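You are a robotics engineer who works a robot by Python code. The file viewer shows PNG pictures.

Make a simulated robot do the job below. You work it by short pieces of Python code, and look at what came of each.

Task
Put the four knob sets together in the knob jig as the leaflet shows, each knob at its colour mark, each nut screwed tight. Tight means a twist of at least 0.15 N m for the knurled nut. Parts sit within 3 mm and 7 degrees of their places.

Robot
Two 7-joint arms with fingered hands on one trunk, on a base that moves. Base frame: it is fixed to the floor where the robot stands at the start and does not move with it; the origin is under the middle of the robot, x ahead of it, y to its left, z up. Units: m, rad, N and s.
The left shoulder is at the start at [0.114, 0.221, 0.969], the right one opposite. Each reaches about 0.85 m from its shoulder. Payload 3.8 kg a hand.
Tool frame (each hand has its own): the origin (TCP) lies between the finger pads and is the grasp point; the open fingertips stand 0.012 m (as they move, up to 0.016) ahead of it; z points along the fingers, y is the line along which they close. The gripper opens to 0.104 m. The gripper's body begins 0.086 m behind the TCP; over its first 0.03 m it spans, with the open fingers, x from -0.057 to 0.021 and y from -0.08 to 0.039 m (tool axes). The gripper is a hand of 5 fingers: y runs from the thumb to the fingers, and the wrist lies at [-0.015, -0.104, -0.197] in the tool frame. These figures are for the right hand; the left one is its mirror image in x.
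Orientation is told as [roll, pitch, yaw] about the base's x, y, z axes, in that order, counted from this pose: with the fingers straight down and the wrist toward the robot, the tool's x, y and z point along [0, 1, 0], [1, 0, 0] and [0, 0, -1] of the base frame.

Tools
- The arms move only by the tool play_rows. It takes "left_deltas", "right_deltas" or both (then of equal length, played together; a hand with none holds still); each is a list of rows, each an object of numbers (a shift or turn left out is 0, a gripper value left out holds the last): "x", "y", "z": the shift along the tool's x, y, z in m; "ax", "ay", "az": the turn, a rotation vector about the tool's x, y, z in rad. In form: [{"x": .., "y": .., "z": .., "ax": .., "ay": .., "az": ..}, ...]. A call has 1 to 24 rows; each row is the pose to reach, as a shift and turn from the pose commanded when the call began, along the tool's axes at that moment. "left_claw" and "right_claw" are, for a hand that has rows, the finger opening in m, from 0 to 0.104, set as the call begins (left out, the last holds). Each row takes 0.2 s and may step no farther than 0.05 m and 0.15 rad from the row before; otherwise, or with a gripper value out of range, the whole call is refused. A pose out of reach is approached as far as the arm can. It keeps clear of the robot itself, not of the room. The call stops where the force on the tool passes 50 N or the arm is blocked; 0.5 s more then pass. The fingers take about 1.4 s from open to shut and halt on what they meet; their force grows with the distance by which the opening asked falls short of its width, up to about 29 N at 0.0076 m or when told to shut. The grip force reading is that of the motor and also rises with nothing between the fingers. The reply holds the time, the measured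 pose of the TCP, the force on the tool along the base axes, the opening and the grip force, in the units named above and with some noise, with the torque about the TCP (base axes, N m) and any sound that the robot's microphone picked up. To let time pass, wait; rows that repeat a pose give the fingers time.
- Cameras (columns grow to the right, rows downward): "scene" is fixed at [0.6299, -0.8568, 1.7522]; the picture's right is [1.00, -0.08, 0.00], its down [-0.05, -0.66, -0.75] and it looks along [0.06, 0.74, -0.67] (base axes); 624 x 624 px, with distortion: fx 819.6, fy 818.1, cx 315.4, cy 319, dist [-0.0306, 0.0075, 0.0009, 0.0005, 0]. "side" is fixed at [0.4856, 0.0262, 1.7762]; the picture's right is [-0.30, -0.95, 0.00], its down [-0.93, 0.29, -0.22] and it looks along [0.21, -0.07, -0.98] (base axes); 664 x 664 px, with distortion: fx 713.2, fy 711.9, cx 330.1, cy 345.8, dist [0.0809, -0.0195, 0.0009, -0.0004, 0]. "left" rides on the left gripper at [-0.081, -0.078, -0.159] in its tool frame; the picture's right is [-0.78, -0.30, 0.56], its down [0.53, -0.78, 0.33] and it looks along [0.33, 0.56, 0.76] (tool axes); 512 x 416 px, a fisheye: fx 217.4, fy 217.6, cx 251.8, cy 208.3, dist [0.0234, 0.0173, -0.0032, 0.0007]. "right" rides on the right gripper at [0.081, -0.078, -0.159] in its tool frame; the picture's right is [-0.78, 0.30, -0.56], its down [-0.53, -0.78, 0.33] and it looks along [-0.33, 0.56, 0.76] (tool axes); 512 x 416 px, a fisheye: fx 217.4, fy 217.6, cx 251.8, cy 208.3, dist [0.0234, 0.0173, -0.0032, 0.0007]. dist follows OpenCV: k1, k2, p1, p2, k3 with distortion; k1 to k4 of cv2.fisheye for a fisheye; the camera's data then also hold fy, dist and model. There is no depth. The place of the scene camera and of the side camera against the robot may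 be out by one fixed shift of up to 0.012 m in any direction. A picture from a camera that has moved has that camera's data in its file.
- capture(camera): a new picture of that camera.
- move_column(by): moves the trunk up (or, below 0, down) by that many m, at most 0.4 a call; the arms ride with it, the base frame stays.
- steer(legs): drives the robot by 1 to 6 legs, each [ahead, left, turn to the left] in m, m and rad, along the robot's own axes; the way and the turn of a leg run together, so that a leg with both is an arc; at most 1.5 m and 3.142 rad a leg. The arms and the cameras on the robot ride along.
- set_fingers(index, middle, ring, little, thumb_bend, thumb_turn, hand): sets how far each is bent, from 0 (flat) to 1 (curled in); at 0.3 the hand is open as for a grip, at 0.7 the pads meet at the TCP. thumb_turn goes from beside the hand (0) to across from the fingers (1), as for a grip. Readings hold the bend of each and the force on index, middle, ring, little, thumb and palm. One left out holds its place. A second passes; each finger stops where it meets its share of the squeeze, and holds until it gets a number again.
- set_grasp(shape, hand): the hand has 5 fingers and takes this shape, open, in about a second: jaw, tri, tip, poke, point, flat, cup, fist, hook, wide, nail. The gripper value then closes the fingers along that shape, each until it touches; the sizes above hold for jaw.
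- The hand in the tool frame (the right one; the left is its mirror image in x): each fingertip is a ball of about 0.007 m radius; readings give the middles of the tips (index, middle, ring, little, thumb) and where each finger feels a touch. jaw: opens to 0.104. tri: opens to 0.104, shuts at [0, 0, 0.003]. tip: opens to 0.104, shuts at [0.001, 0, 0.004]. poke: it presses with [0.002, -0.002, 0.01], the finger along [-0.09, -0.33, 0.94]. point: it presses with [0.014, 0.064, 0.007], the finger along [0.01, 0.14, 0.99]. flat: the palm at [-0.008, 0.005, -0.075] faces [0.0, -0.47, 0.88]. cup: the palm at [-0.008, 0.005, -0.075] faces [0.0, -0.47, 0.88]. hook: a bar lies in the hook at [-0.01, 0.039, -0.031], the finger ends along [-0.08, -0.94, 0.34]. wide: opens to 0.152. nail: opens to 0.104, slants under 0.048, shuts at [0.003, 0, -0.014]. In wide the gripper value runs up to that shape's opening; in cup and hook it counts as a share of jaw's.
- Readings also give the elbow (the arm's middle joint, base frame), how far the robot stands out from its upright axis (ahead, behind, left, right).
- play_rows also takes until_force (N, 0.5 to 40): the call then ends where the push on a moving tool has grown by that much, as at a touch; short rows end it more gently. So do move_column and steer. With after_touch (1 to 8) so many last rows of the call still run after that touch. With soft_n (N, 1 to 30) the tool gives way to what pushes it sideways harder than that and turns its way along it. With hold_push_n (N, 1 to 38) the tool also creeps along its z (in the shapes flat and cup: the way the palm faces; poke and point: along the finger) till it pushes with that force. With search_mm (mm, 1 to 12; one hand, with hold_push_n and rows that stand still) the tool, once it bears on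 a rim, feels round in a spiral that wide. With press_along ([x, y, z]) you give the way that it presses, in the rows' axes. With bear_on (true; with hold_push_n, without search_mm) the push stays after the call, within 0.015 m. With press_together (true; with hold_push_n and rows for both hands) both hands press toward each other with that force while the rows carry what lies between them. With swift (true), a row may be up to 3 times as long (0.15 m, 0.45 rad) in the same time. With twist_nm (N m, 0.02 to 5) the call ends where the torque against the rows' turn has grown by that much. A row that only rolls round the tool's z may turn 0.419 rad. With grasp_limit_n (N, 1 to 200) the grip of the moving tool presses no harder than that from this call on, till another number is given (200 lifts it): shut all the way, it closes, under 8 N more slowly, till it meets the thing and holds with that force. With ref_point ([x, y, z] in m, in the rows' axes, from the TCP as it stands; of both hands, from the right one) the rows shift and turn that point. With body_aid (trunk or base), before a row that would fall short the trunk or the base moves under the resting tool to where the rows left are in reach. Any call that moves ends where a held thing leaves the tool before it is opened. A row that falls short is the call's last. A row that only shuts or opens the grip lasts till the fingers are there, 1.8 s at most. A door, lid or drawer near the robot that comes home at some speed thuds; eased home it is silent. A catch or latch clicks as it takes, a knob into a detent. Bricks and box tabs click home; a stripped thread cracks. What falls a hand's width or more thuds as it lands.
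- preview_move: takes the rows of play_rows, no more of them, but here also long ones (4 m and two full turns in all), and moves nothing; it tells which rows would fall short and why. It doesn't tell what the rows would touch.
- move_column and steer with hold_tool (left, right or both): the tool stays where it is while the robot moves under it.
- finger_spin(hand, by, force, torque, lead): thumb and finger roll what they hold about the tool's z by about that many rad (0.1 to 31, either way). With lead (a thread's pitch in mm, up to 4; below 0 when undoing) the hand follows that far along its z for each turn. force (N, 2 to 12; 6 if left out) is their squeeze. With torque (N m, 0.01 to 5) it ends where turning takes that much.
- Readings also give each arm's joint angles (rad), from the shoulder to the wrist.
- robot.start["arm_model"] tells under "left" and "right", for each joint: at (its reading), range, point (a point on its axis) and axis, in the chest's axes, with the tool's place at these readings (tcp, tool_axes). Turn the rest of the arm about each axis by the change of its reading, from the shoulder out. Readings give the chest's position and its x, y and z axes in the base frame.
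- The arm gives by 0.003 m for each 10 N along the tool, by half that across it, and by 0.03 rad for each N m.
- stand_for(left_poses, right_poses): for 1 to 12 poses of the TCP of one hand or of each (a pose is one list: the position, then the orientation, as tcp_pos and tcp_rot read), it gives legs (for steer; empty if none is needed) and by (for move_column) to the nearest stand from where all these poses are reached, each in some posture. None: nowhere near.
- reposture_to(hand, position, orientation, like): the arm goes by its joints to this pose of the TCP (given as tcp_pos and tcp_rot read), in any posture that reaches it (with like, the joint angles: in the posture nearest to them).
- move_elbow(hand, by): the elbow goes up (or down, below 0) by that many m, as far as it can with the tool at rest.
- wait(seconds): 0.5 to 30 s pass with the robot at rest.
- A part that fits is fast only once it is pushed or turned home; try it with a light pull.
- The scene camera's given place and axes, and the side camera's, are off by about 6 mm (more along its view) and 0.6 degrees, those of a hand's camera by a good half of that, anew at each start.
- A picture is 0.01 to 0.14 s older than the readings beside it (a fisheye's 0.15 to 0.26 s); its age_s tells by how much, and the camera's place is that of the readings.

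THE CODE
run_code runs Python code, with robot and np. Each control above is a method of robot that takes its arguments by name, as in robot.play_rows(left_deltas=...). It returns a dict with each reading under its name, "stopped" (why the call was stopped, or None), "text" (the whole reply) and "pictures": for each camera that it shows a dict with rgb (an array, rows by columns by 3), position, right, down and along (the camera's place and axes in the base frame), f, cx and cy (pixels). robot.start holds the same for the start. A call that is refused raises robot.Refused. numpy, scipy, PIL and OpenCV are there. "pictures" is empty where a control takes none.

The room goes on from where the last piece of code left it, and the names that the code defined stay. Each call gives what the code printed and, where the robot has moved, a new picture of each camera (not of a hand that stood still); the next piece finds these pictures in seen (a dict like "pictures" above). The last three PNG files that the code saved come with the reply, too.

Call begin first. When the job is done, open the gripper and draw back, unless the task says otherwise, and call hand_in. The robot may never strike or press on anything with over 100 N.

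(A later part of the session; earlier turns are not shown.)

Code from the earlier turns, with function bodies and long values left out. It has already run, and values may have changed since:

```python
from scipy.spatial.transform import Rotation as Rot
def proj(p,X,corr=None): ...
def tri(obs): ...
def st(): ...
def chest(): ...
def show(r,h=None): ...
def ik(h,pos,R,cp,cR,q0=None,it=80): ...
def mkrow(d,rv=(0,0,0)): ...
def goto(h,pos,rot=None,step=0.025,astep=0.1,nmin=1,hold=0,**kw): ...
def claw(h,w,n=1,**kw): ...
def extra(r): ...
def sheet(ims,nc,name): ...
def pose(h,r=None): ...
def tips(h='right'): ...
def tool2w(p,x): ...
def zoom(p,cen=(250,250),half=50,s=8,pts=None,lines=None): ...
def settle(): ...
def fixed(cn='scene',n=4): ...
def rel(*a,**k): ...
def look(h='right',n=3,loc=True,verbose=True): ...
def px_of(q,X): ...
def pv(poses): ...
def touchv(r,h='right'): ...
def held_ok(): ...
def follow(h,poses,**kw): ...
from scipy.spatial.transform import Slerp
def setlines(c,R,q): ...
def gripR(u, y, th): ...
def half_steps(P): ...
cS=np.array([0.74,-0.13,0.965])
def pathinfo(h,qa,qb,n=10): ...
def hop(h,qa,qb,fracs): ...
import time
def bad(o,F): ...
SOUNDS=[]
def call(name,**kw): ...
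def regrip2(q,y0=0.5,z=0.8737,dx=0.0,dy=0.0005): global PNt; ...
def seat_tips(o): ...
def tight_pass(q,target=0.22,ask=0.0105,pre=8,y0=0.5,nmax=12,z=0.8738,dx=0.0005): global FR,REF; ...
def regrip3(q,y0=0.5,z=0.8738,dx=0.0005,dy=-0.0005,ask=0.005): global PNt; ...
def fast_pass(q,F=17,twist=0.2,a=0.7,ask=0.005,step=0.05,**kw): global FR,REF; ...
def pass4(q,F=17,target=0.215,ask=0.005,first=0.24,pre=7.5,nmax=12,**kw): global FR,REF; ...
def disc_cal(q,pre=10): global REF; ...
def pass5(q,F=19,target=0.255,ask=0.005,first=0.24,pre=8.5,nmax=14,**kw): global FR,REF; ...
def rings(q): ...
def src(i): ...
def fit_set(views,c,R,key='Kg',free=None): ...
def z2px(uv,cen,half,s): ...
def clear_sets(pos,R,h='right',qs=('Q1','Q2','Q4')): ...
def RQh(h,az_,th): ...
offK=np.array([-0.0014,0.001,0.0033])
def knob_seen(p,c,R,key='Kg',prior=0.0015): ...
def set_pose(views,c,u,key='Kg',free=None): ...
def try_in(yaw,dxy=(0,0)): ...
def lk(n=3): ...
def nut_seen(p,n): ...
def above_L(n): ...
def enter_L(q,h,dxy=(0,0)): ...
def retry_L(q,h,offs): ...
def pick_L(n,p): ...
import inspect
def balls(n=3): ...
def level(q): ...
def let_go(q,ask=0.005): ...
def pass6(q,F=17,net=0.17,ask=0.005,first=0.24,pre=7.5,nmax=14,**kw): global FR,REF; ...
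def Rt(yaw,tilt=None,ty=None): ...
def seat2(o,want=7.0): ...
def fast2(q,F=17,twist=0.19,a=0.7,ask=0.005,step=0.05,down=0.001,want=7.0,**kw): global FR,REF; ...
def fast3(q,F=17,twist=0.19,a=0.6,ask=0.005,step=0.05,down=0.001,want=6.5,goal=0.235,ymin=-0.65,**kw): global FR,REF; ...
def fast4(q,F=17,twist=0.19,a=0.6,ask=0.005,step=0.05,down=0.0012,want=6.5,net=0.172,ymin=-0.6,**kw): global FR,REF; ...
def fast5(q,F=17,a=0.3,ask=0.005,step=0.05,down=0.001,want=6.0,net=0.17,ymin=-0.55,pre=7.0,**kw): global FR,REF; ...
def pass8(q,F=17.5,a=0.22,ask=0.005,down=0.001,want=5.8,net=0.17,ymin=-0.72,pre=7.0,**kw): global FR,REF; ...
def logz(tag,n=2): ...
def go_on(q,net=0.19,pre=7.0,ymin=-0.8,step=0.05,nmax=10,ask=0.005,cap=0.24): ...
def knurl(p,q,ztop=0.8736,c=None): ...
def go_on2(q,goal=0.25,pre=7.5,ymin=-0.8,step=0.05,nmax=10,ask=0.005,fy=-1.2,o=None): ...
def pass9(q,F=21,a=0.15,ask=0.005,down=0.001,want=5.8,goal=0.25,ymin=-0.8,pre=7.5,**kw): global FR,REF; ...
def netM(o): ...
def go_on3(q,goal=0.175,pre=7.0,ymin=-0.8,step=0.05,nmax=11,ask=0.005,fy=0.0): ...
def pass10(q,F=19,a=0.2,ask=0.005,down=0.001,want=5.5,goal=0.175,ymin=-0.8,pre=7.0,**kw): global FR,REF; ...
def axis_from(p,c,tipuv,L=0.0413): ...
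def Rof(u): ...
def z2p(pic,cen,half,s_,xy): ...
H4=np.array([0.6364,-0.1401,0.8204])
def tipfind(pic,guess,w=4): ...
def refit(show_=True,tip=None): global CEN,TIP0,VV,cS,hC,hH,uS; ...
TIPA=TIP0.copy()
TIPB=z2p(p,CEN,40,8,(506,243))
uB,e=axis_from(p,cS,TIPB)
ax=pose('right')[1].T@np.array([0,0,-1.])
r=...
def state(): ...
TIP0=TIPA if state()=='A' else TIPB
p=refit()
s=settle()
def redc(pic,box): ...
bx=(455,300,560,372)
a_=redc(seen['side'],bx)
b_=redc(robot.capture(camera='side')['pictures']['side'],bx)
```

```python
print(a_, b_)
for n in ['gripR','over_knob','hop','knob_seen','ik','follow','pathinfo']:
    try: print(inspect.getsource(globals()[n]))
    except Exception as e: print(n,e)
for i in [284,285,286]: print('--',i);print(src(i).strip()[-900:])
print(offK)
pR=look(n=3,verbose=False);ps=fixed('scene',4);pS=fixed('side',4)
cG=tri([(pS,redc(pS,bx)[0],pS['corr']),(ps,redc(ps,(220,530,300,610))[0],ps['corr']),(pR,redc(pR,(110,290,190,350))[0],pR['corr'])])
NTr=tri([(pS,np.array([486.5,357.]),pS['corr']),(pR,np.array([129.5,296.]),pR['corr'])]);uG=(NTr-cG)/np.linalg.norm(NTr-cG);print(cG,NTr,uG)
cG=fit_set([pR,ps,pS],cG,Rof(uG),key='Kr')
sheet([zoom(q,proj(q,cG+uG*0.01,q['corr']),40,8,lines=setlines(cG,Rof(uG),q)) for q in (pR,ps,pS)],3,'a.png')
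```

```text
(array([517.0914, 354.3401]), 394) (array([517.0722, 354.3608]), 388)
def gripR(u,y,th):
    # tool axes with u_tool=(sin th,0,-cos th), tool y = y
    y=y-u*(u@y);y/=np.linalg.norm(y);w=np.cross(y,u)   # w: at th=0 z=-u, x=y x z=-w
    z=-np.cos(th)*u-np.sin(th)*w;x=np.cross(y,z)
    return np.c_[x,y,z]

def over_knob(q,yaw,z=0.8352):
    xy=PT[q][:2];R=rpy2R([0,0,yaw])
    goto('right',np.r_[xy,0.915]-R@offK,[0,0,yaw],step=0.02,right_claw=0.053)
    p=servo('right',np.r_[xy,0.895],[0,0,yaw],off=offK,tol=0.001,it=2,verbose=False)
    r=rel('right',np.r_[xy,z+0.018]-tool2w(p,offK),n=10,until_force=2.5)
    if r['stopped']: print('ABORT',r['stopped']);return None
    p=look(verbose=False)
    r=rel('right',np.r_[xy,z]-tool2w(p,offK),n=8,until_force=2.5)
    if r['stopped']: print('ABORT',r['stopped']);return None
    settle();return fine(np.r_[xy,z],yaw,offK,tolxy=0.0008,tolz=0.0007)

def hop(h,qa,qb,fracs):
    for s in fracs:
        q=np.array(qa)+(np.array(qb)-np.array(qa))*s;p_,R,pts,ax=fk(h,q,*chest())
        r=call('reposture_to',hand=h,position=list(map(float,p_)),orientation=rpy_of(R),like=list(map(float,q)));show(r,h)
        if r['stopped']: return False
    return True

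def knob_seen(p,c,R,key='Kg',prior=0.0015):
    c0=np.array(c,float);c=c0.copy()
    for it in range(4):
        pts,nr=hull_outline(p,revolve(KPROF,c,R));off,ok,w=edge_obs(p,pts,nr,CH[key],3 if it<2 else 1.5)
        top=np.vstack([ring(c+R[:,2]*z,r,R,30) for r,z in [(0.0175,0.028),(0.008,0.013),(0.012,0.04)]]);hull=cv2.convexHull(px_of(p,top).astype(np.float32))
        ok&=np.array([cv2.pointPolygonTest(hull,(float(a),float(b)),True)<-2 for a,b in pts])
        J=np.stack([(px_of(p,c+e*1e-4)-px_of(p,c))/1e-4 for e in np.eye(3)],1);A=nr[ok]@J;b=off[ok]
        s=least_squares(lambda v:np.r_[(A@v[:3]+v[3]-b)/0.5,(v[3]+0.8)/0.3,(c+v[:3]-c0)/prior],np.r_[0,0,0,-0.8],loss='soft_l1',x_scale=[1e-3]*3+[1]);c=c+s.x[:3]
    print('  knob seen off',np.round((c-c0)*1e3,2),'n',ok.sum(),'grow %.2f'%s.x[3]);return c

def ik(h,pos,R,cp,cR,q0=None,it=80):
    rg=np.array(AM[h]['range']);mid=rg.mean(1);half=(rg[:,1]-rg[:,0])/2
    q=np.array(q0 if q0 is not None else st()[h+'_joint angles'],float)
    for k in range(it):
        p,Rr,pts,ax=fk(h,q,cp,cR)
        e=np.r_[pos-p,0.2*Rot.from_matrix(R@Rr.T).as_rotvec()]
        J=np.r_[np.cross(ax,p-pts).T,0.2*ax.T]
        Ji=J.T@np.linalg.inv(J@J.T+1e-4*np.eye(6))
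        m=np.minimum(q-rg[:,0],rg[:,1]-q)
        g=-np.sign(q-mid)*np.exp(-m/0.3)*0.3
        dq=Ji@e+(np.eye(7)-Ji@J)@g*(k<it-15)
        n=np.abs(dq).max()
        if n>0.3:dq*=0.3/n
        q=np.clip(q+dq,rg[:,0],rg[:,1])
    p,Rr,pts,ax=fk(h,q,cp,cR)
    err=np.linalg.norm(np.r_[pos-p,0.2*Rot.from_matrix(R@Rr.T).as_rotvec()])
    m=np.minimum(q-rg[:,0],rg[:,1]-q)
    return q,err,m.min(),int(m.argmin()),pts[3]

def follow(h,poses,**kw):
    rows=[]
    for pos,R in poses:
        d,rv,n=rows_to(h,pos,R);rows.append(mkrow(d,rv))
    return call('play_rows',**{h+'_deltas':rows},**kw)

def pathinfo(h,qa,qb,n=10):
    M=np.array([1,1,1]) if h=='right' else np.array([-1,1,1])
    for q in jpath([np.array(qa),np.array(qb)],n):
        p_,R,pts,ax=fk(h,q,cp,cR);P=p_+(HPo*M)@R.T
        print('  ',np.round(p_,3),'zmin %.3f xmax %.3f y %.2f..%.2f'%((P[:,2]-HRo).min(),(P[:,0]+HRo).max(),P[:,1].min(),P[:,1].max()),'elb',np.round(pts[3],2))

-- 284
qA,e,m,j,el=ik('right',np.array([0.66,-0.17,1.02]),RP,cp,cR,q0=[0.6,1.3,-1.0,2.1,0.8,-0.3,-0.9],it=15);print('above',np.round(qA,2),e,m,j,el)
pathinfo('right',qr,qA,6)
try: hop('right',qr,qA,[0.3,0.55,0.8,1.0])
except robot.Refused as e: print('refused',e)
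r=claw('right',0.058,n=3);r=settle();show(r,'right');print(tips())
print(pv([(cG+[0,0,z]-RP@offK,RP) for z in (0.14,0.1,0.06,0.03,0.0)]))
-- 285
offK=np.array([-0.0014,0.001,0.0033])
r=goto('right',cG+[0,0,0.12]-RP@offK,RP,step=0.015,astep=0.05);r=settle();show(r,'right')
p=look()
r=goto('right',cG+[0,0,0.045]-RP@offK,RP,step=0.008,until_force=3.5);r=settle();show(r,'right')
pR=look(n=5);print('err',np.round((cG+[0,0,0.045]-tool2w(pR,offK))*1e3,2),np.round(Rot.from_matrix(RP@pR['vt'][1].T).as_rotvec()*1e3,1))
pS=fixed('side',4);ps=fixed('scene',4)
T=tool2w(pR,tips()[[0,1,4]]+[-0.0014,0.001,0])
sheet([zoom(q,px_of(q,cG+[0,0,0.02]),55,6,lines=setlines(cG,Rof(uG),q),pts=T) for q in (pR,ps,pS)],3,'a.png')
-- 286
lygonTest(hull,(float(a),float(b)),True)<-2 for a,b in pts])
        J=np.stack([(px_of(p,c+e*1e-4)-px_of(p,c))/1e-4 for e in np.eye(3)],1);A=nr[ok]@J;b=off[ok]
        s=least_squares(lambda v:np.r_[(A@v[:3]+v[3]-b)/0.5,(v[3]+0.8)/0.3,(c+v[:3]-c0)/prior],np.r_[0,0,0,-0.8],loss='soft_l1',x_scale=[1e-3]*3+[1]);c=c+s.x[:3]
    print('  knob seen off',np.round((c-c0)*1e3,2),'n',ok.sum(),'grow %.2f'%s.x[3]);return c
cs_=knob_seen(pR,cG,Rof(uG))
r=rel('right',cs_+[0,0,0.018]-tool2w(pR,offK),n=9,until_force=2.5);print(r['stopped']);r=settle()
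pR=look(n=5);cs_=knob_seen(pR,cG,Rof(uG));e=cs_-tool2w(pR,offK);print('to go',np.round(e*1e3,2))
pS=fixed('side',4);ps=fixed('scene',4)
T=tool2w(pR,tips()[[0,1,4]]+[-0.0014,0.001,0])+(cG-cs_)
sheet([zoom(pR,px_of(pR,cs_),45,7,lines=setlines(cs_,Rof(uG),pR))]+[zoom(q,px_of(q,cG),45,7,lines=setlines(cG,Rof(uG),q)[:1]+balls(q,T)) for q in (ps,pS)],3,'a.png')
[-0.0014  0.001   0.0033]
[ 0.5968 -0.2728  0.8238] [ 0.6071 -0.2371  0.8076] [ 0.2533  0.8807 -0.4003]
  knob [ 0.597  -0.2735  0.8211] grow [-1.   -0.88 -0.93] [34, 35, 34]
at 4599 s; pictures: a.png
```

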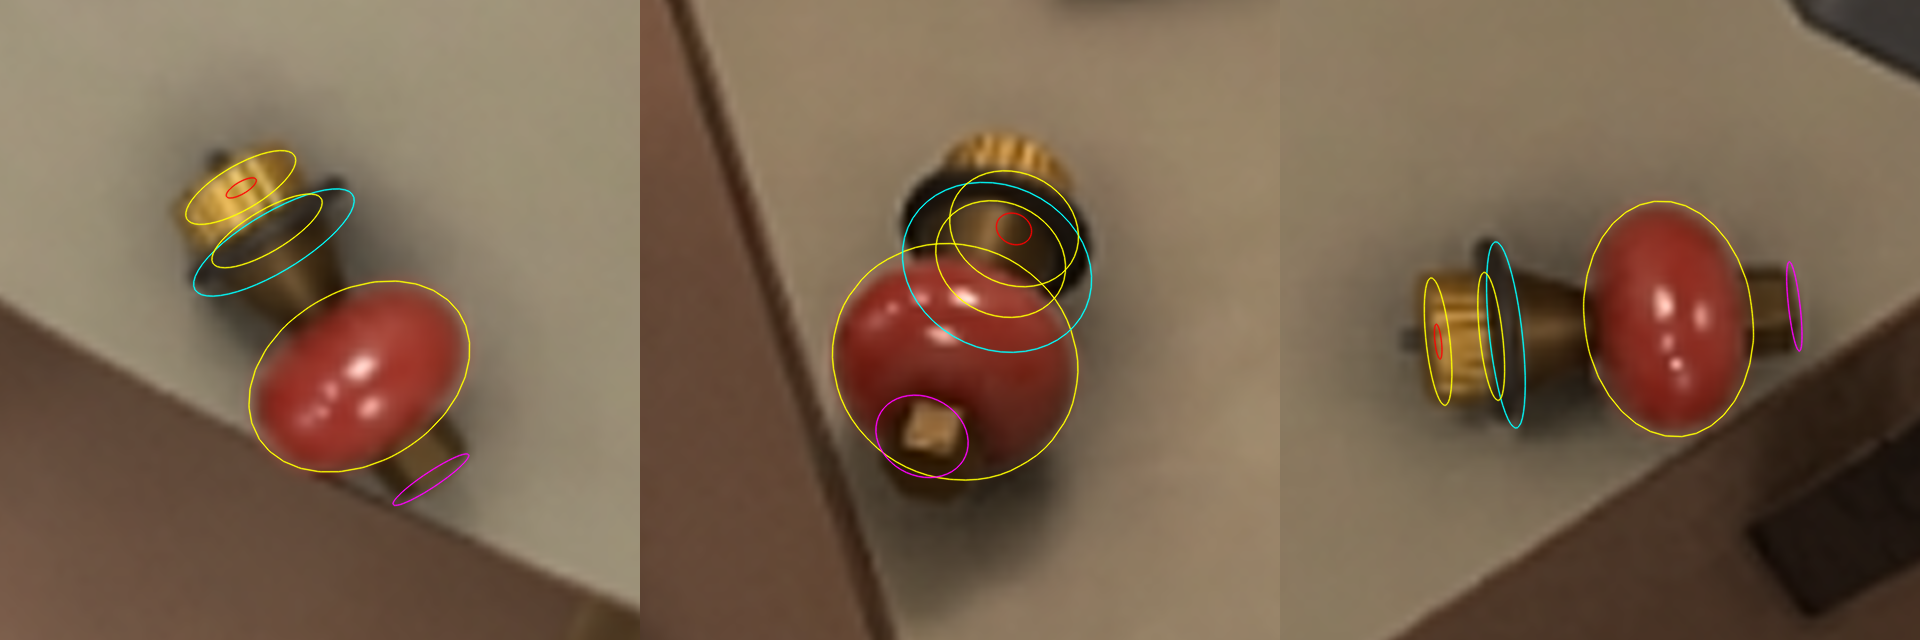

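```python
uG=np.array([0.215,0.967,-0.135]);uG/=np.linalg.norm(uG);cG=fit_set([pR,ps,pS],cG,Rof(uG),key='Kr')
yh=np.cross(uG,[0,0,1.]);yh/=np.linalg.norm(yh);TH=np.radians(50);RP=gripR(uG,yh,TH)
r=call('move_column',by=0.08);r=goto('right',[0.66,-0.24,1.12],None,step=0.04);settle();cp,cR=chest()
qP,e,m,j,el=ik('right',cG,RP,cp,cR,q0=[0.3,1.1,-0.9,2.0,0.3,-0.2,-0.6],it=40);print('pick',np.round(qP,2),round(e,4),round(m,2),j,np.round(el,2))
qA,e,m,j,el=ik('right',cG+[0.04,0,0.19],RP,cp,cR,q0=qP,it=15);print('above',np.round(qA,2),round(e,4),round(m,2),j,np.round(el,2))
c4=np.r_[H4[:2],0.835]
for az_ in (45,60,75,90,105):
    R=RQh('right',az_,52);q2,e,m,j,el=ik('right',c4,R,cp,cR,q0=[0.62,1.04,-0.77,1.87,0.70,-0.41,1.63],it=40);print(' in',az_,np.round(q2,2),round(e,4),round(m,2),j,np.round(el,2),clear_sets(c4-R@offK,R,qs=('Q1','Q2','Q3')))
print(clear_sets(cG-RP@offK,RP,qs=('Q1','Q2','Q3')))
qr=np.array(st()['right_joint angles']); print(qr); pathinfo('right',qr,qA,6)
```

```text
knob [ 0.597  -0.2736  0.8205] grow [-0.91 -0.7  -0.91] [33, 34, 33]
pick [-0.03  0.19 -0.3   1.78 -0.82 -1.41  0.3 ] 0.0 0.59 1 [ 0.21 -0.22  0.97]
above [ 0.28  0.15 -0.25  2.03 -0.74 -1.75 -0.15] 0.0 0.26 5 [ 0.3  -0.21  0.98]
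 in 45 [-0.24  0.6  -0.37  1.96 -0.39 -0.61  2.1 ] 0.0 0.55 3 [ 0.16 -0.33  1.01] ((0.0149, 'Q3', 2), 0.8217)
 in 60 [-0.15  0.82 -0.44  1.9  -0.07 -0.37  1.93] 0.0 0.61 3 [ 0.19 -0.38  1.05] ((0.0229, 'Q3', 2), 0.8217)
 in 75 [ 0.14  1.05 -0.76  1.78  0.39 -0.1   1.63] 0.0 0.73 3 [ 0.24 -0.42  1.1 ] ((0.0319, 'Q3', 2), 0.8217)
 in 90 [ 1.03  1.14 -1.79  1.62  0.59  0.24  1.66] 0.0 0.78 2 [ 0.32 -0.43  1.17] ((0.041, 'Q3', 2), 0.8217)
 in 105 [ 1.19  1.03 -1.94  1.41  0.14  0.52  2.05] 0.0 0.62 2 [ 0.36 -0.41  1.17] ((0.0414, 'Q3', 0), 0.8217)
((0.0256, 'Q3', 18), 0.8047)
[ 1.37   1.354 -1.119  2.007 -1.752  1.182 -2.777]
   [ 0.685 -0.057  1.189] zmin 1.161 xmax 0.761 y -0.23..-0.04 elb [ 0.34 -0.43  1.21]
   [0.68  0.021 1.317] zmin 1.214 xmax 0.766 y -0.18..0.03 elb [ 0.37 -0.4   1.17]
   [ 0.698 -0.04   1.409] zmin 1.190 xmax 0.784 y -0.22..-0.02 elb [ 0.38 -0.36  1.11]
   [ 0.735 -0.174  1.371] zmin 1.160 xmax 0.808 y -0.21..-0.09 elb [ 0.37 -0.32  1.06]
   [ 0.729 -0.273  1.205] zmin 1.065 xmax 0.802 y -0.29..-0.11 elb [ 0.34 -0.26  1.01]
   [ 0.637 -0.274  1.011] zmin 0.988 xmax 0.731 y -0.29..-0.07 elb [ 0.3  -0.21  0.98]
at 4603 s; pictures: scene, right, left, side
```

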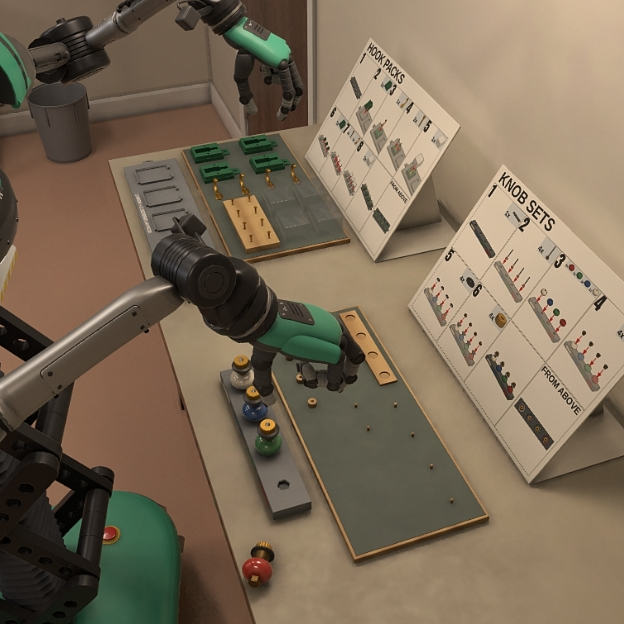

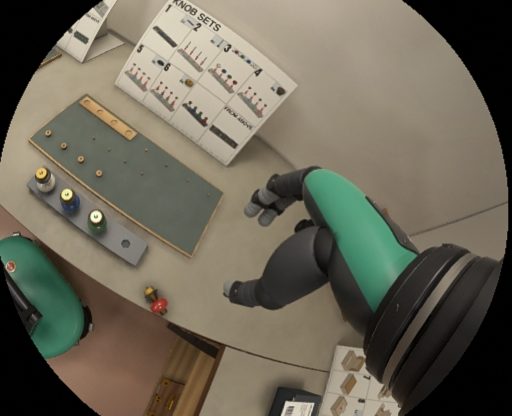

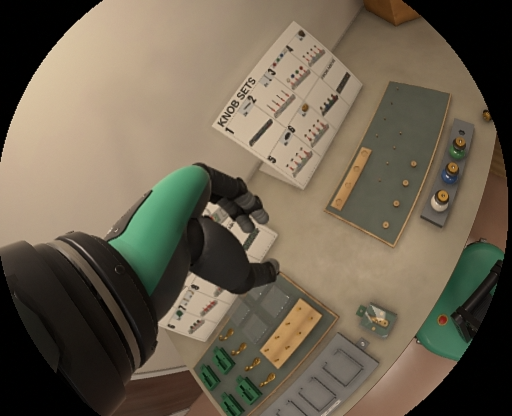

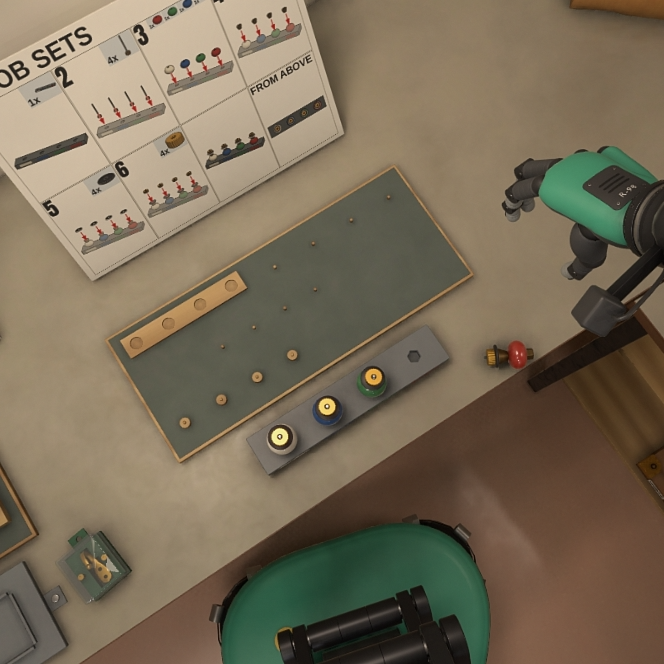

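```python
try: hop('right',qr,qA,[0.3,0.55,0.8,1.0])
except robot.Refused as e: print('refused',e)
r=claw('right',0.058,n=2);print(pv([(cG+[0,0,z]-RP@offK,RP) for z in (0.12,0.06,0.03,0.0)]))
tp,tR=pose('right');assert np.linalg.norm(Rot.from_matrix(RP@tR.T).as_rotvec())<0.1
r=goto('right',cG+[0,0,0.11]-RP@offK,RP,step=0.02,astep=0.05)
r=goto('right',cG+[0,0,0.045]-RP@offK,RP,step=0.01,until_force=3.5);r=settle();show(r,'right')
pR=look(n=3);cs_=knob_seen(pR,cG,Rof(uG),key='Kr');print('err',np.round((cG+[0,0,0.045]-tool2w(pR,offK))*1e3,2),np.round(Rot.from_matrix(RP@pR['vt'][1].T).as_rotvec()*1e3,1))
pS=fixed('side',3);ps=fixed('scene',3);T=tool2w(pR,tips()[[0,1,4]]+[-0.0014,0.001,0])
sheet([zoom(q,px_of(q,cG+[0,0,0.02]),55,6,lines=setlines(cG,Rof(uG),q)[:1],pts=T) for q in (pR,ps,pS)],3,'a.png');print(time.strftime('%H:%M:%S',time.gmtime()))
```

```text
t=4604.6 stopped=None
 right pos [0.6791 0.0154 1.2901] rot [ 1.52  -0.117  0.043] F [0.6, -0.5, 0.3] M [0.02, -0.01, 0.0] w 0.0607 gf 0.1 ff [0.0, 0.0, 0.0, 0.0, 0.0, 0.0] q [ 1.43  1.1  -1.31  2.02 -0.96  0.11 -2.34]
t=4606.6 stopped=None
 right pos [ 0.7086 -0.0784  1.4141] rot [2.981 0.176 0.281] F [0.4, 0.0, 0.3] M [0.02, -0.03, 0.0] w 0.0607 gf 0.0 ff [0.0, 0.0, 0.0, 0.1, 0.0, 0.1] q [ 1.26  0.95 -1.23  2.02 -1.13 -0.78 -1.07]
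t=4608.2 stopped=None
 right pos [ 0.7378 -0.2601  1.245 ] rot [-1.836 -0.093  0.356] F [0.2, 0.3, 0.9] M [0.01, -0.01, 0.01] w 0.0607 gf 0.0 ff [0.1, 0.0, 0.0, 0.1, 0.1, 0.0] q [ 1.11  0.88 -1.18  2.02 -0.56 -1.59 -0.22]
t=4610.3 stopped=None
 right pos [ 0.6398 -0.2743  1.0115] rot [-0.833 -0.004 -0.217] F [-0.2, -0.5, 0.4] M [0.05, 0.01, -0.01] w 0.0607 gf 0.1 ff [0.0, 0.0, 0.0, 0.0, 0.0, 0.1] q [ 0.28  0.14 -0.25  2.02 -0.75 -1.74 -0.15]
every row is in reach
t=4616.0 stopped=None
 right pos [ 0.5953 -0.2706  0.8664] rot [-0.834  0.004 -0.215] F [0.5, 0.3, 0.2] M [0.01, 0.03, -0.01] w 0.0581 gf 0.1 ff [0.0, 0.0, 0.1, 0.0, 0.1, 0.1] q [ 0.    0.23 -0.32  1.91 -0.77 -1.53  0.21]
Traceback (most recent call last):
  File "code18", line 16, in look
    if loc: localize(p,verbose=verbose)
            ~~~~~~~~^^^^^^^^^^^^^^^^^^^
  File "code32", line 23, in localize
    s=least_squares(res,np.zeros(6),loss='soft_l1',x_scale=.001)
  File "code32", line 22, in res
    def res(e): return np.r_[((proj(p,Xs,base+e)-U)/sg).ravel(),e/([sig[0]]*3+[sig[1]]*3)]
                               ~~~~^^^^^^^^^^^^^
  File "code3", line 16, in proj
    R,t=camRt(p,corr); X=np.asarray(X,float); Y=(X-t)@R
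                                                 ~^~
ValueError: operands could not be broadcast together with shapes (0,) (3,)
at 4616 s; pictures: scene, right, side
```

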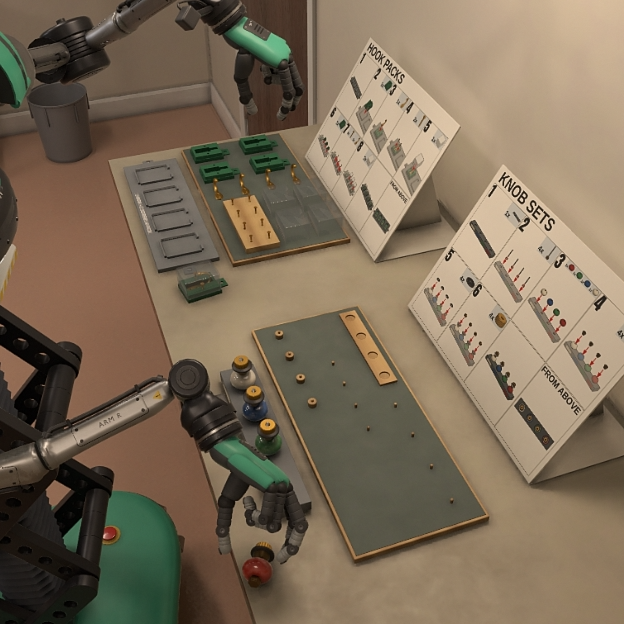

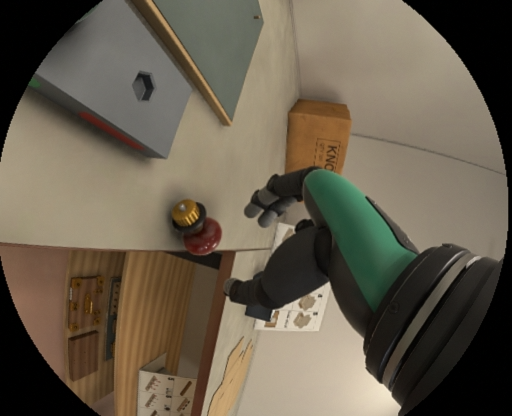

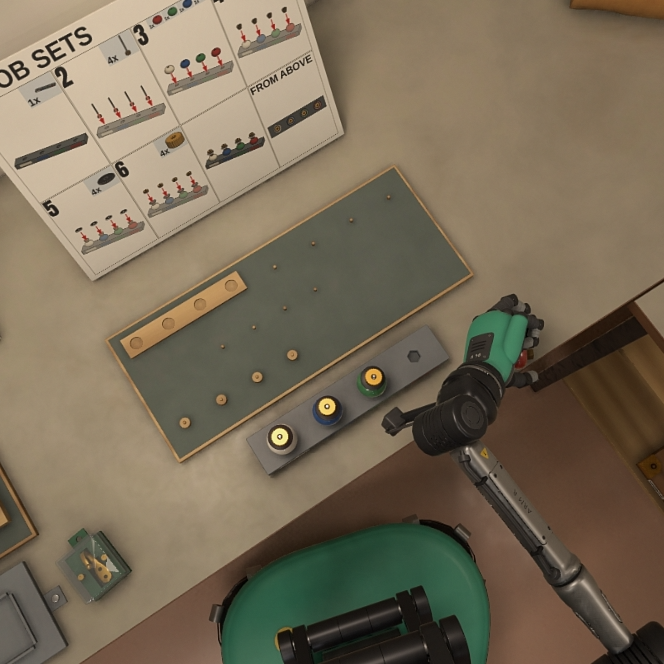

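```python
def lk0(n=3):
    p=look(n=n,loc=False,verbose=False);return p
pR=lk0();print(pR.get('corr'),pR['vt'][0],pose('right')[0]);cs_=knob_seen(pR,cG,Rof(uG),key='Kr');cs_=knob_seen(pR,cs_,Rof(uG),key='Kr')
assert np.linalg.norm(cs_-cG)<0.005
r=rel('right',cs_+[0,0,0.02]-tool2w(pR,offK),n=8,until_force=2.5);print(r['stopped']);r=settle()
pR=lk0();cs_=knob_seen(pR,cs_,Rof(uG),key='Kr');e=cs_-tool2w(pR,offK);print('to go',np.round(e*1e3,2),'cs-cG',np.round((cs_-cG)*1e3,1))
pS=fixed('side',3);ps=fixed('scene',3);T=tool2w(pR,tips()[[0,1,4]]+[-0.0014,0.001,0])+(cG-cs_)
sheet([zoom(pR,px_of(pR,cs_),45,7,lines=setlines(cs_,Rof(uG),pR))]+[zoom(q,px_of(q,cG),45,7,lines=setlines(cG,Rof(uG),q)[:1],pts=T) for q in (ps,pS)],3,'a.png')
```

```text
[ 0.0028  0.0005  0.0035 -0.0034  0.0039 -0.0007] [ 0.5935 -0.2705  0.8656] [ 0.5935 -0.2705  0.8656]
  knob seen off [-0.99  0.07 -0.51] n 50 grow -0.95
  knob seen off [-0. -0. -0.] n 50 grow -0.96
None
  knob seen off [ 2.38 -0.15  1.42] n 42 grow -1.05
to go [ -1.13  -0.05 -20.38] cs-cG [ 1.4 -0.1  0.9]
at 4619 s; pictures: scene, right, side, a.png
```

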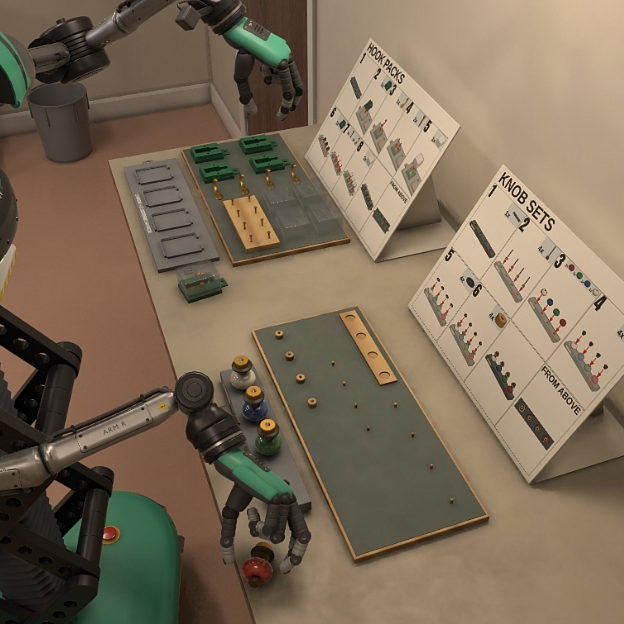

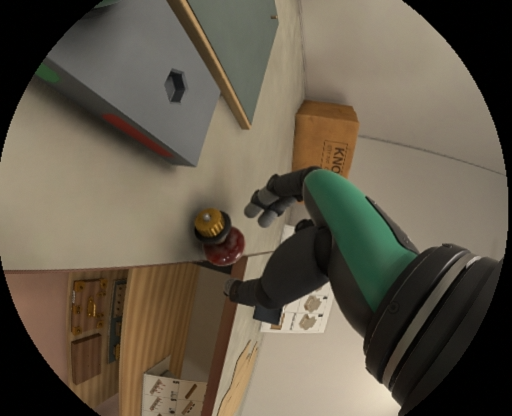

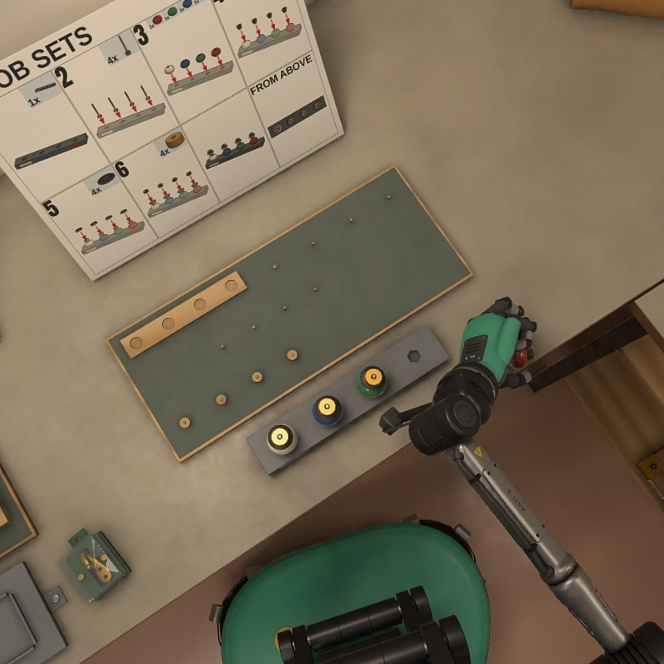

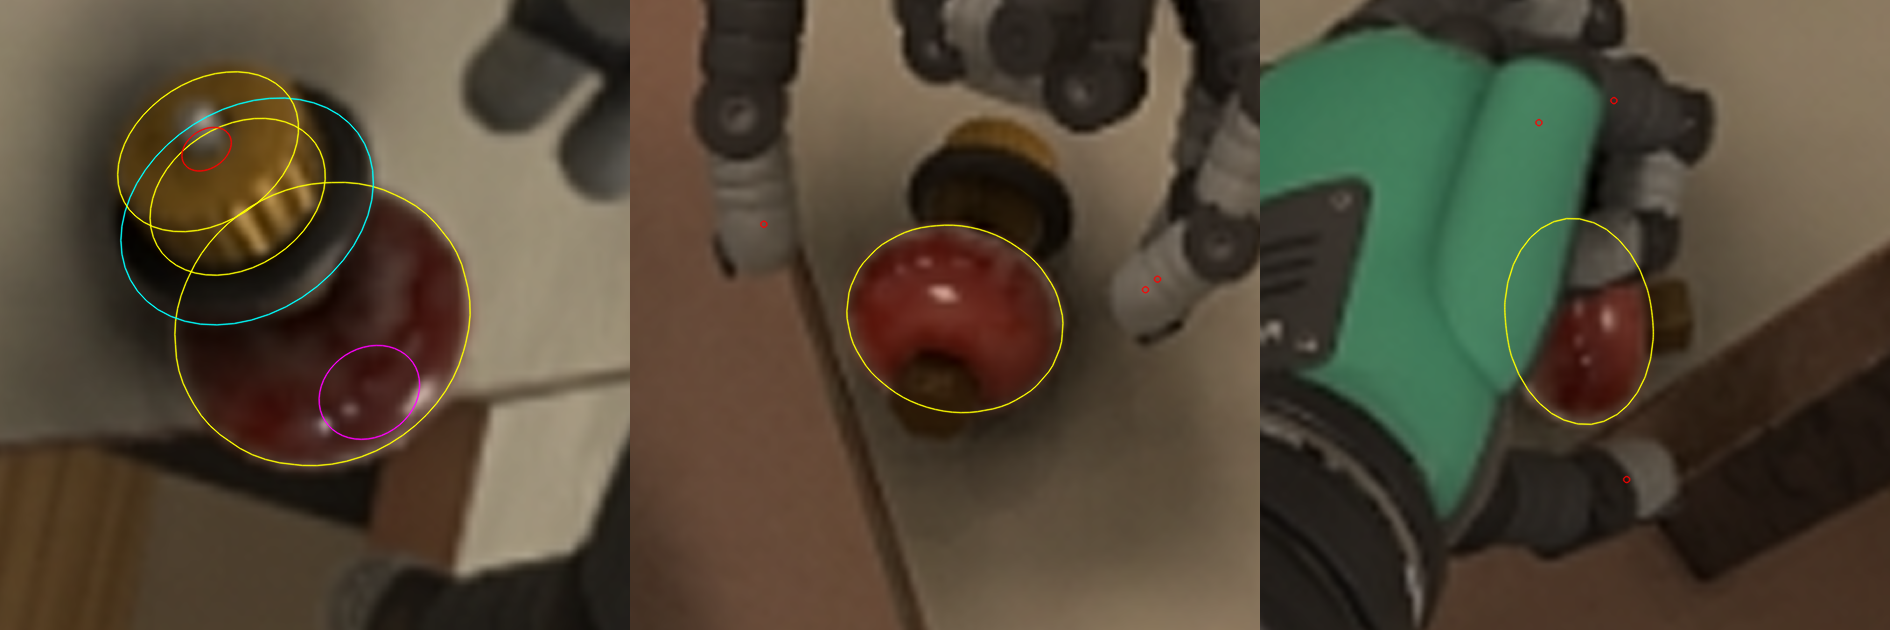

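```python
r=rel('right',e+[0,0.0006,0],n=9,until_force=2.5);print(r['stopped']);r=settle()
for k in range(2):
    pR=lk0();cs_=knob_seen(pR,cs_,Rof(uG),key='Kr');e=cs_-tool2w(pR,offK);print('to go',np.round(e*1e3,2))
    if np.linalg.norm(e)<0.0012 or k: break
    assert np.linalg.norm(e)<0.005;r=rel('right',e,n=2,hold=1,until_force=2.5);settle()
pG=pR
if np.linalg.norm(e)<0.002:
    r=claw('right',0.0,n=4,grasp_limit_n=4);r=claw('right',0.0,n=3,grasp_limit_n=8);r=settle();show(r,'right');print(np.round(touchv(r)[[0,1,4]]*1e3,1).tolist(),np.round(tips()[[0,1,4]]*1e3,1).tolist())
pA=lk0();ps=fixed('scene',3);uv=px_of(pA,cs_+uG*0.012)
sheet([zoom(pG,uv,45,7),zoom(pA,uv,45,7),zoom(ps,px_of(ps,cG),45,7)],3,'a.png')
```

```text
None
  knob seen off [ 0.88  0.44 -1.33] n 42 grow -1.20
to go [-0.81  0.33  0.35]
t=4624.4 stopped=None
 right pos [ 0.5995 -0.2694  0.8236] rot [-0.836  0.005 -0.217] F [-0.8, 0.4, 1.5] M [0.02, -0.02, 0.0] w 0.0287 gf 8.0 ff [3.6, 3.8, 0.2, 0.0, 7.4, 0.1] q [-0.    0.22 -0.34  1.77 -0.79 -1.44  0.31]
[[6.1, 17.0, 5.7], [-5.3, 17.0, 4.2], [1.3, -20.0, 3.9]] [[8.8, 21.0, 4.0], [-9.5, 21.5, 3.9], [-0.9, -25.1, 2.8]]
at 4624 s; pictures: scene, right, side, a.png
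```

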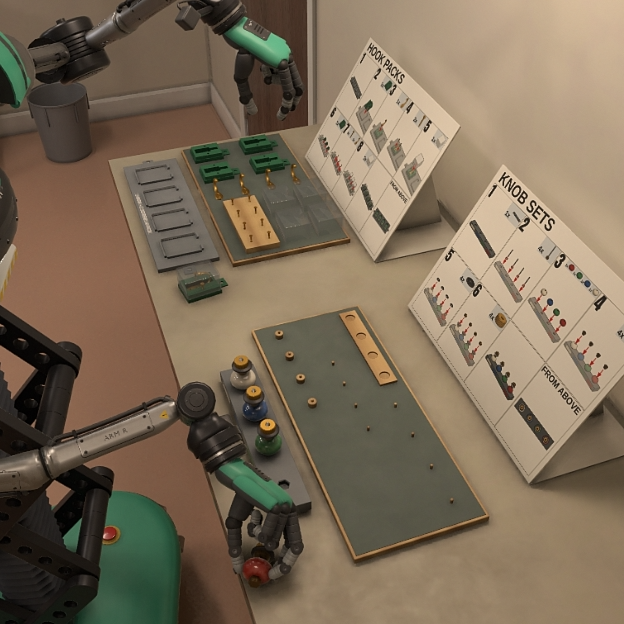

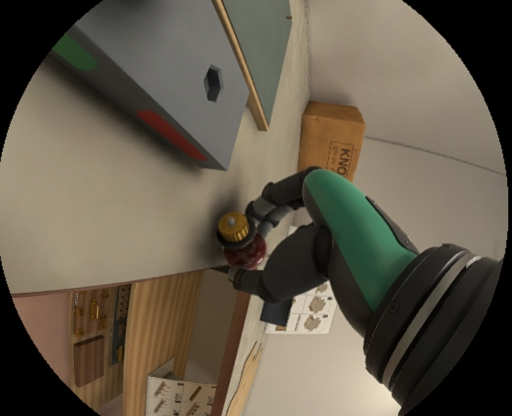

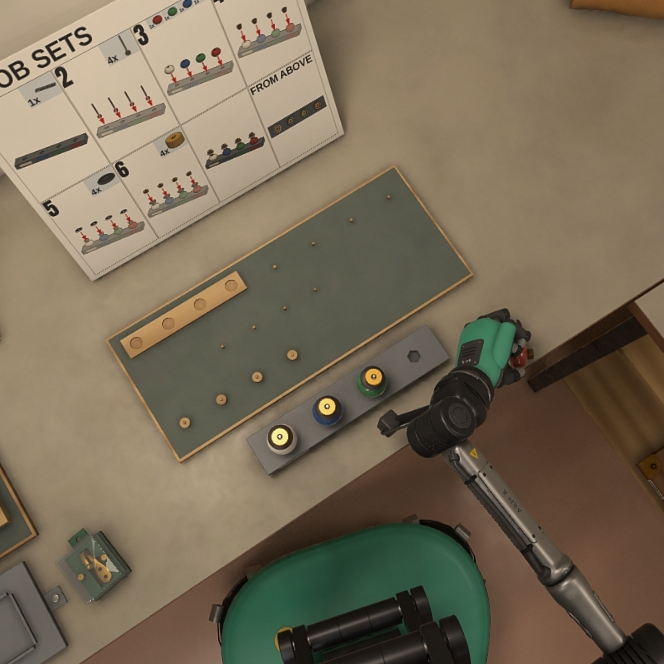

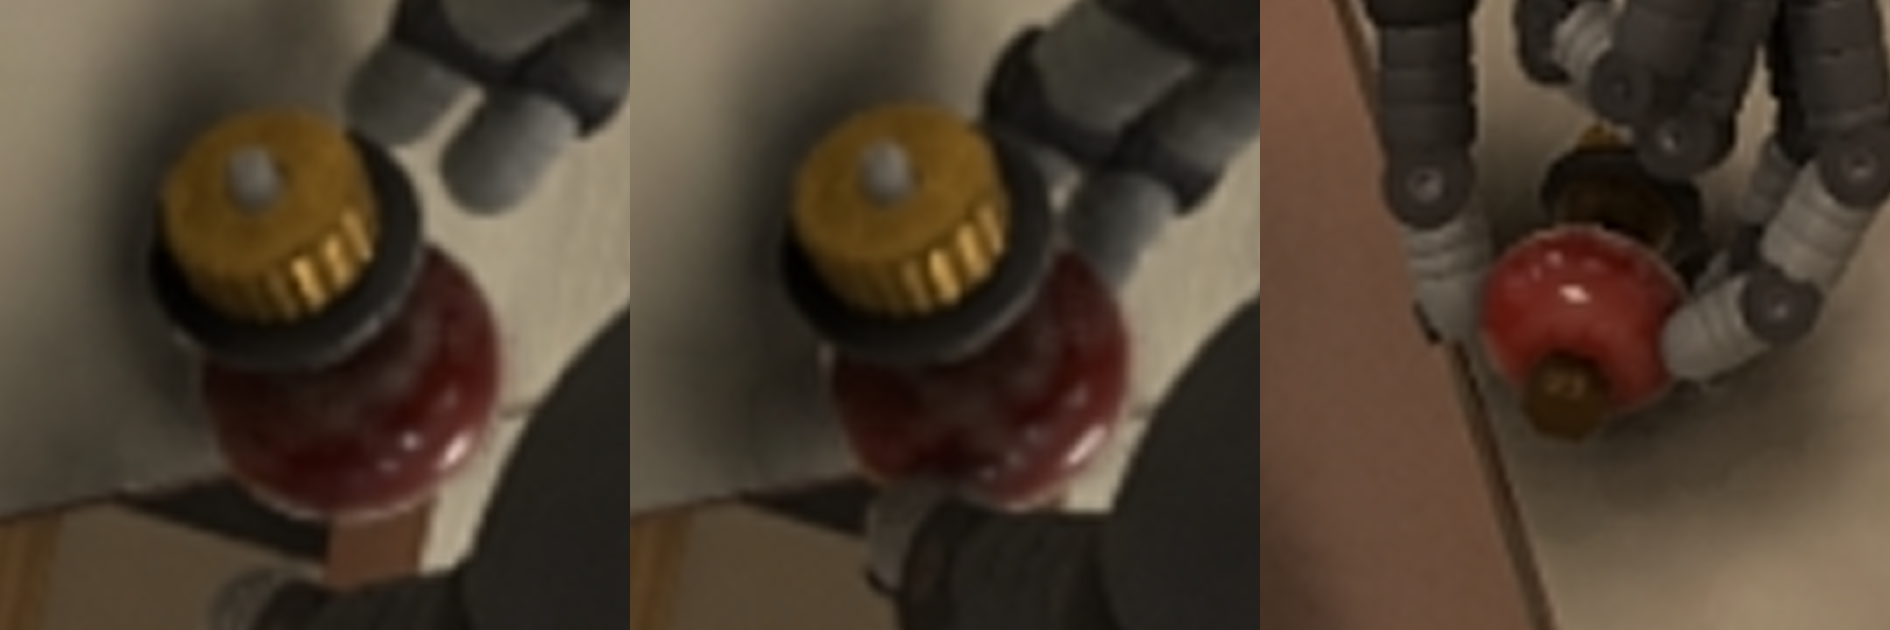

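```python
r=claw('right',0.0,n=3,grasp_limit_n=11)
r=rel('right',[0.001,0,0.015],n=5);r=settle();print(r['right_width'],r['right_finger forces']);assert held_ok();pC=lk0(2)
r=goto('right',[0.62,-0.27,0.895],None,step=0.008);assert held_ok()
r=goto('right',[0.70,-0.245,0.91],None,step=0.01);r=settle();assert held_ok();pD=lk0(2)
cp,cR=chest();qa=np.array(st()['right_joint angles']);pa,Ra=pose('right');RQ=RQh('right',70,53);pM2=np.array([0.70,-0.20,0.905])
sl=Slerp([0,1],Rot.from_matrix([Ra,RQ]));q=qa.copy();poses=[];worst=[1,1,1,0]
for s in np.arange(1,25)/24:
    R=sl(s).as_matrix();pp=pa+(pM2-pa)*s+[0,0,0.015*np.sin(np.pi*s)];q,e,m,j,el=ik('right',pp,R,cp,cR,q0=q,it=15);cl,zm=clear_sets(pp,R,qs=('Q1','Q2','Q3'));poses.append((pp,R));worst=[min(worst[0],cl[0]),min(worst[1],zm),min(worst[2],m),max(worst[3],e)]
print(np.round(qa,2),np.round(q,2),worst,pv(poses[1::2]))
if worst[0]>0.02 and worst[1]>0.84 and worst[3]<0.002:
    for a_,b_ in [(0,12),(12,24)]:
        r=follow('right',half_steps(poses[a_:b_]));print(r['stopped'],extra(r));show(r,'right')
        if r['stopped'] or not held_ok(): break
settle();pE=lk0(3);ps=fixed('scene',4);pS=fixed('side',4)
sheet([zoom(q,uv,40,6) for q in (pA,pD,pE)]+[zoom(ps,px_of(ps,tool2w(pE,offK)),40,6)],4,'a.png')
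```

```text
0.029 [5.1, 4.8, 0.1, 0.1, 10.1, 0.0]
[ 0.42  0.22 -0.46  1.58 -0.63 -1.62  0.22] [ 0.11 -0.03  0.45  1.75  0.81 -1.15  0.12] [0.0812, 0.8885, np.float64(0.3695638063757782), np.float64(6.008335338017521e-16)] every row is in reach
None ["right joints allow a turn about the tool's z of: [3.142, -3.491]"]
t=4637.0 stopped=None
 right pos [ 0.7002 -0.2221  0.9231] rot [ 0.044 -0.028 -0.283] F [-1.3, -0.2, -0.2] M [-0.01, 0.01, 0.01] w 0.0289 gf 10.6 ff [5.2, 5.2, 0.0, 0.0, 9.8, 0.0] q [ 0.24  0.23 -0.03  1.89  0.06 -1.43  0.37]
None ["right joints allow a turn about the tool's z of: [3.142, -2.094]"]
t=4642.1 stopped=None
 right pos [ 0.7001 -0.2015  0.9059] rot [ 0.925  0.002 -0.352] F [0.4, 0.8, -1.6] M [-0.04, -0.01, 0.01] w 0.0291 gf 10.9 ff [5.4, 5.5, 0.0, 0.0, 10.2, 0.0] q [ 0.02  0.24  0.24  1.74  0.97 -0.95  0.32]
at 4643 s; pictures: scene, right, side, a.png
```

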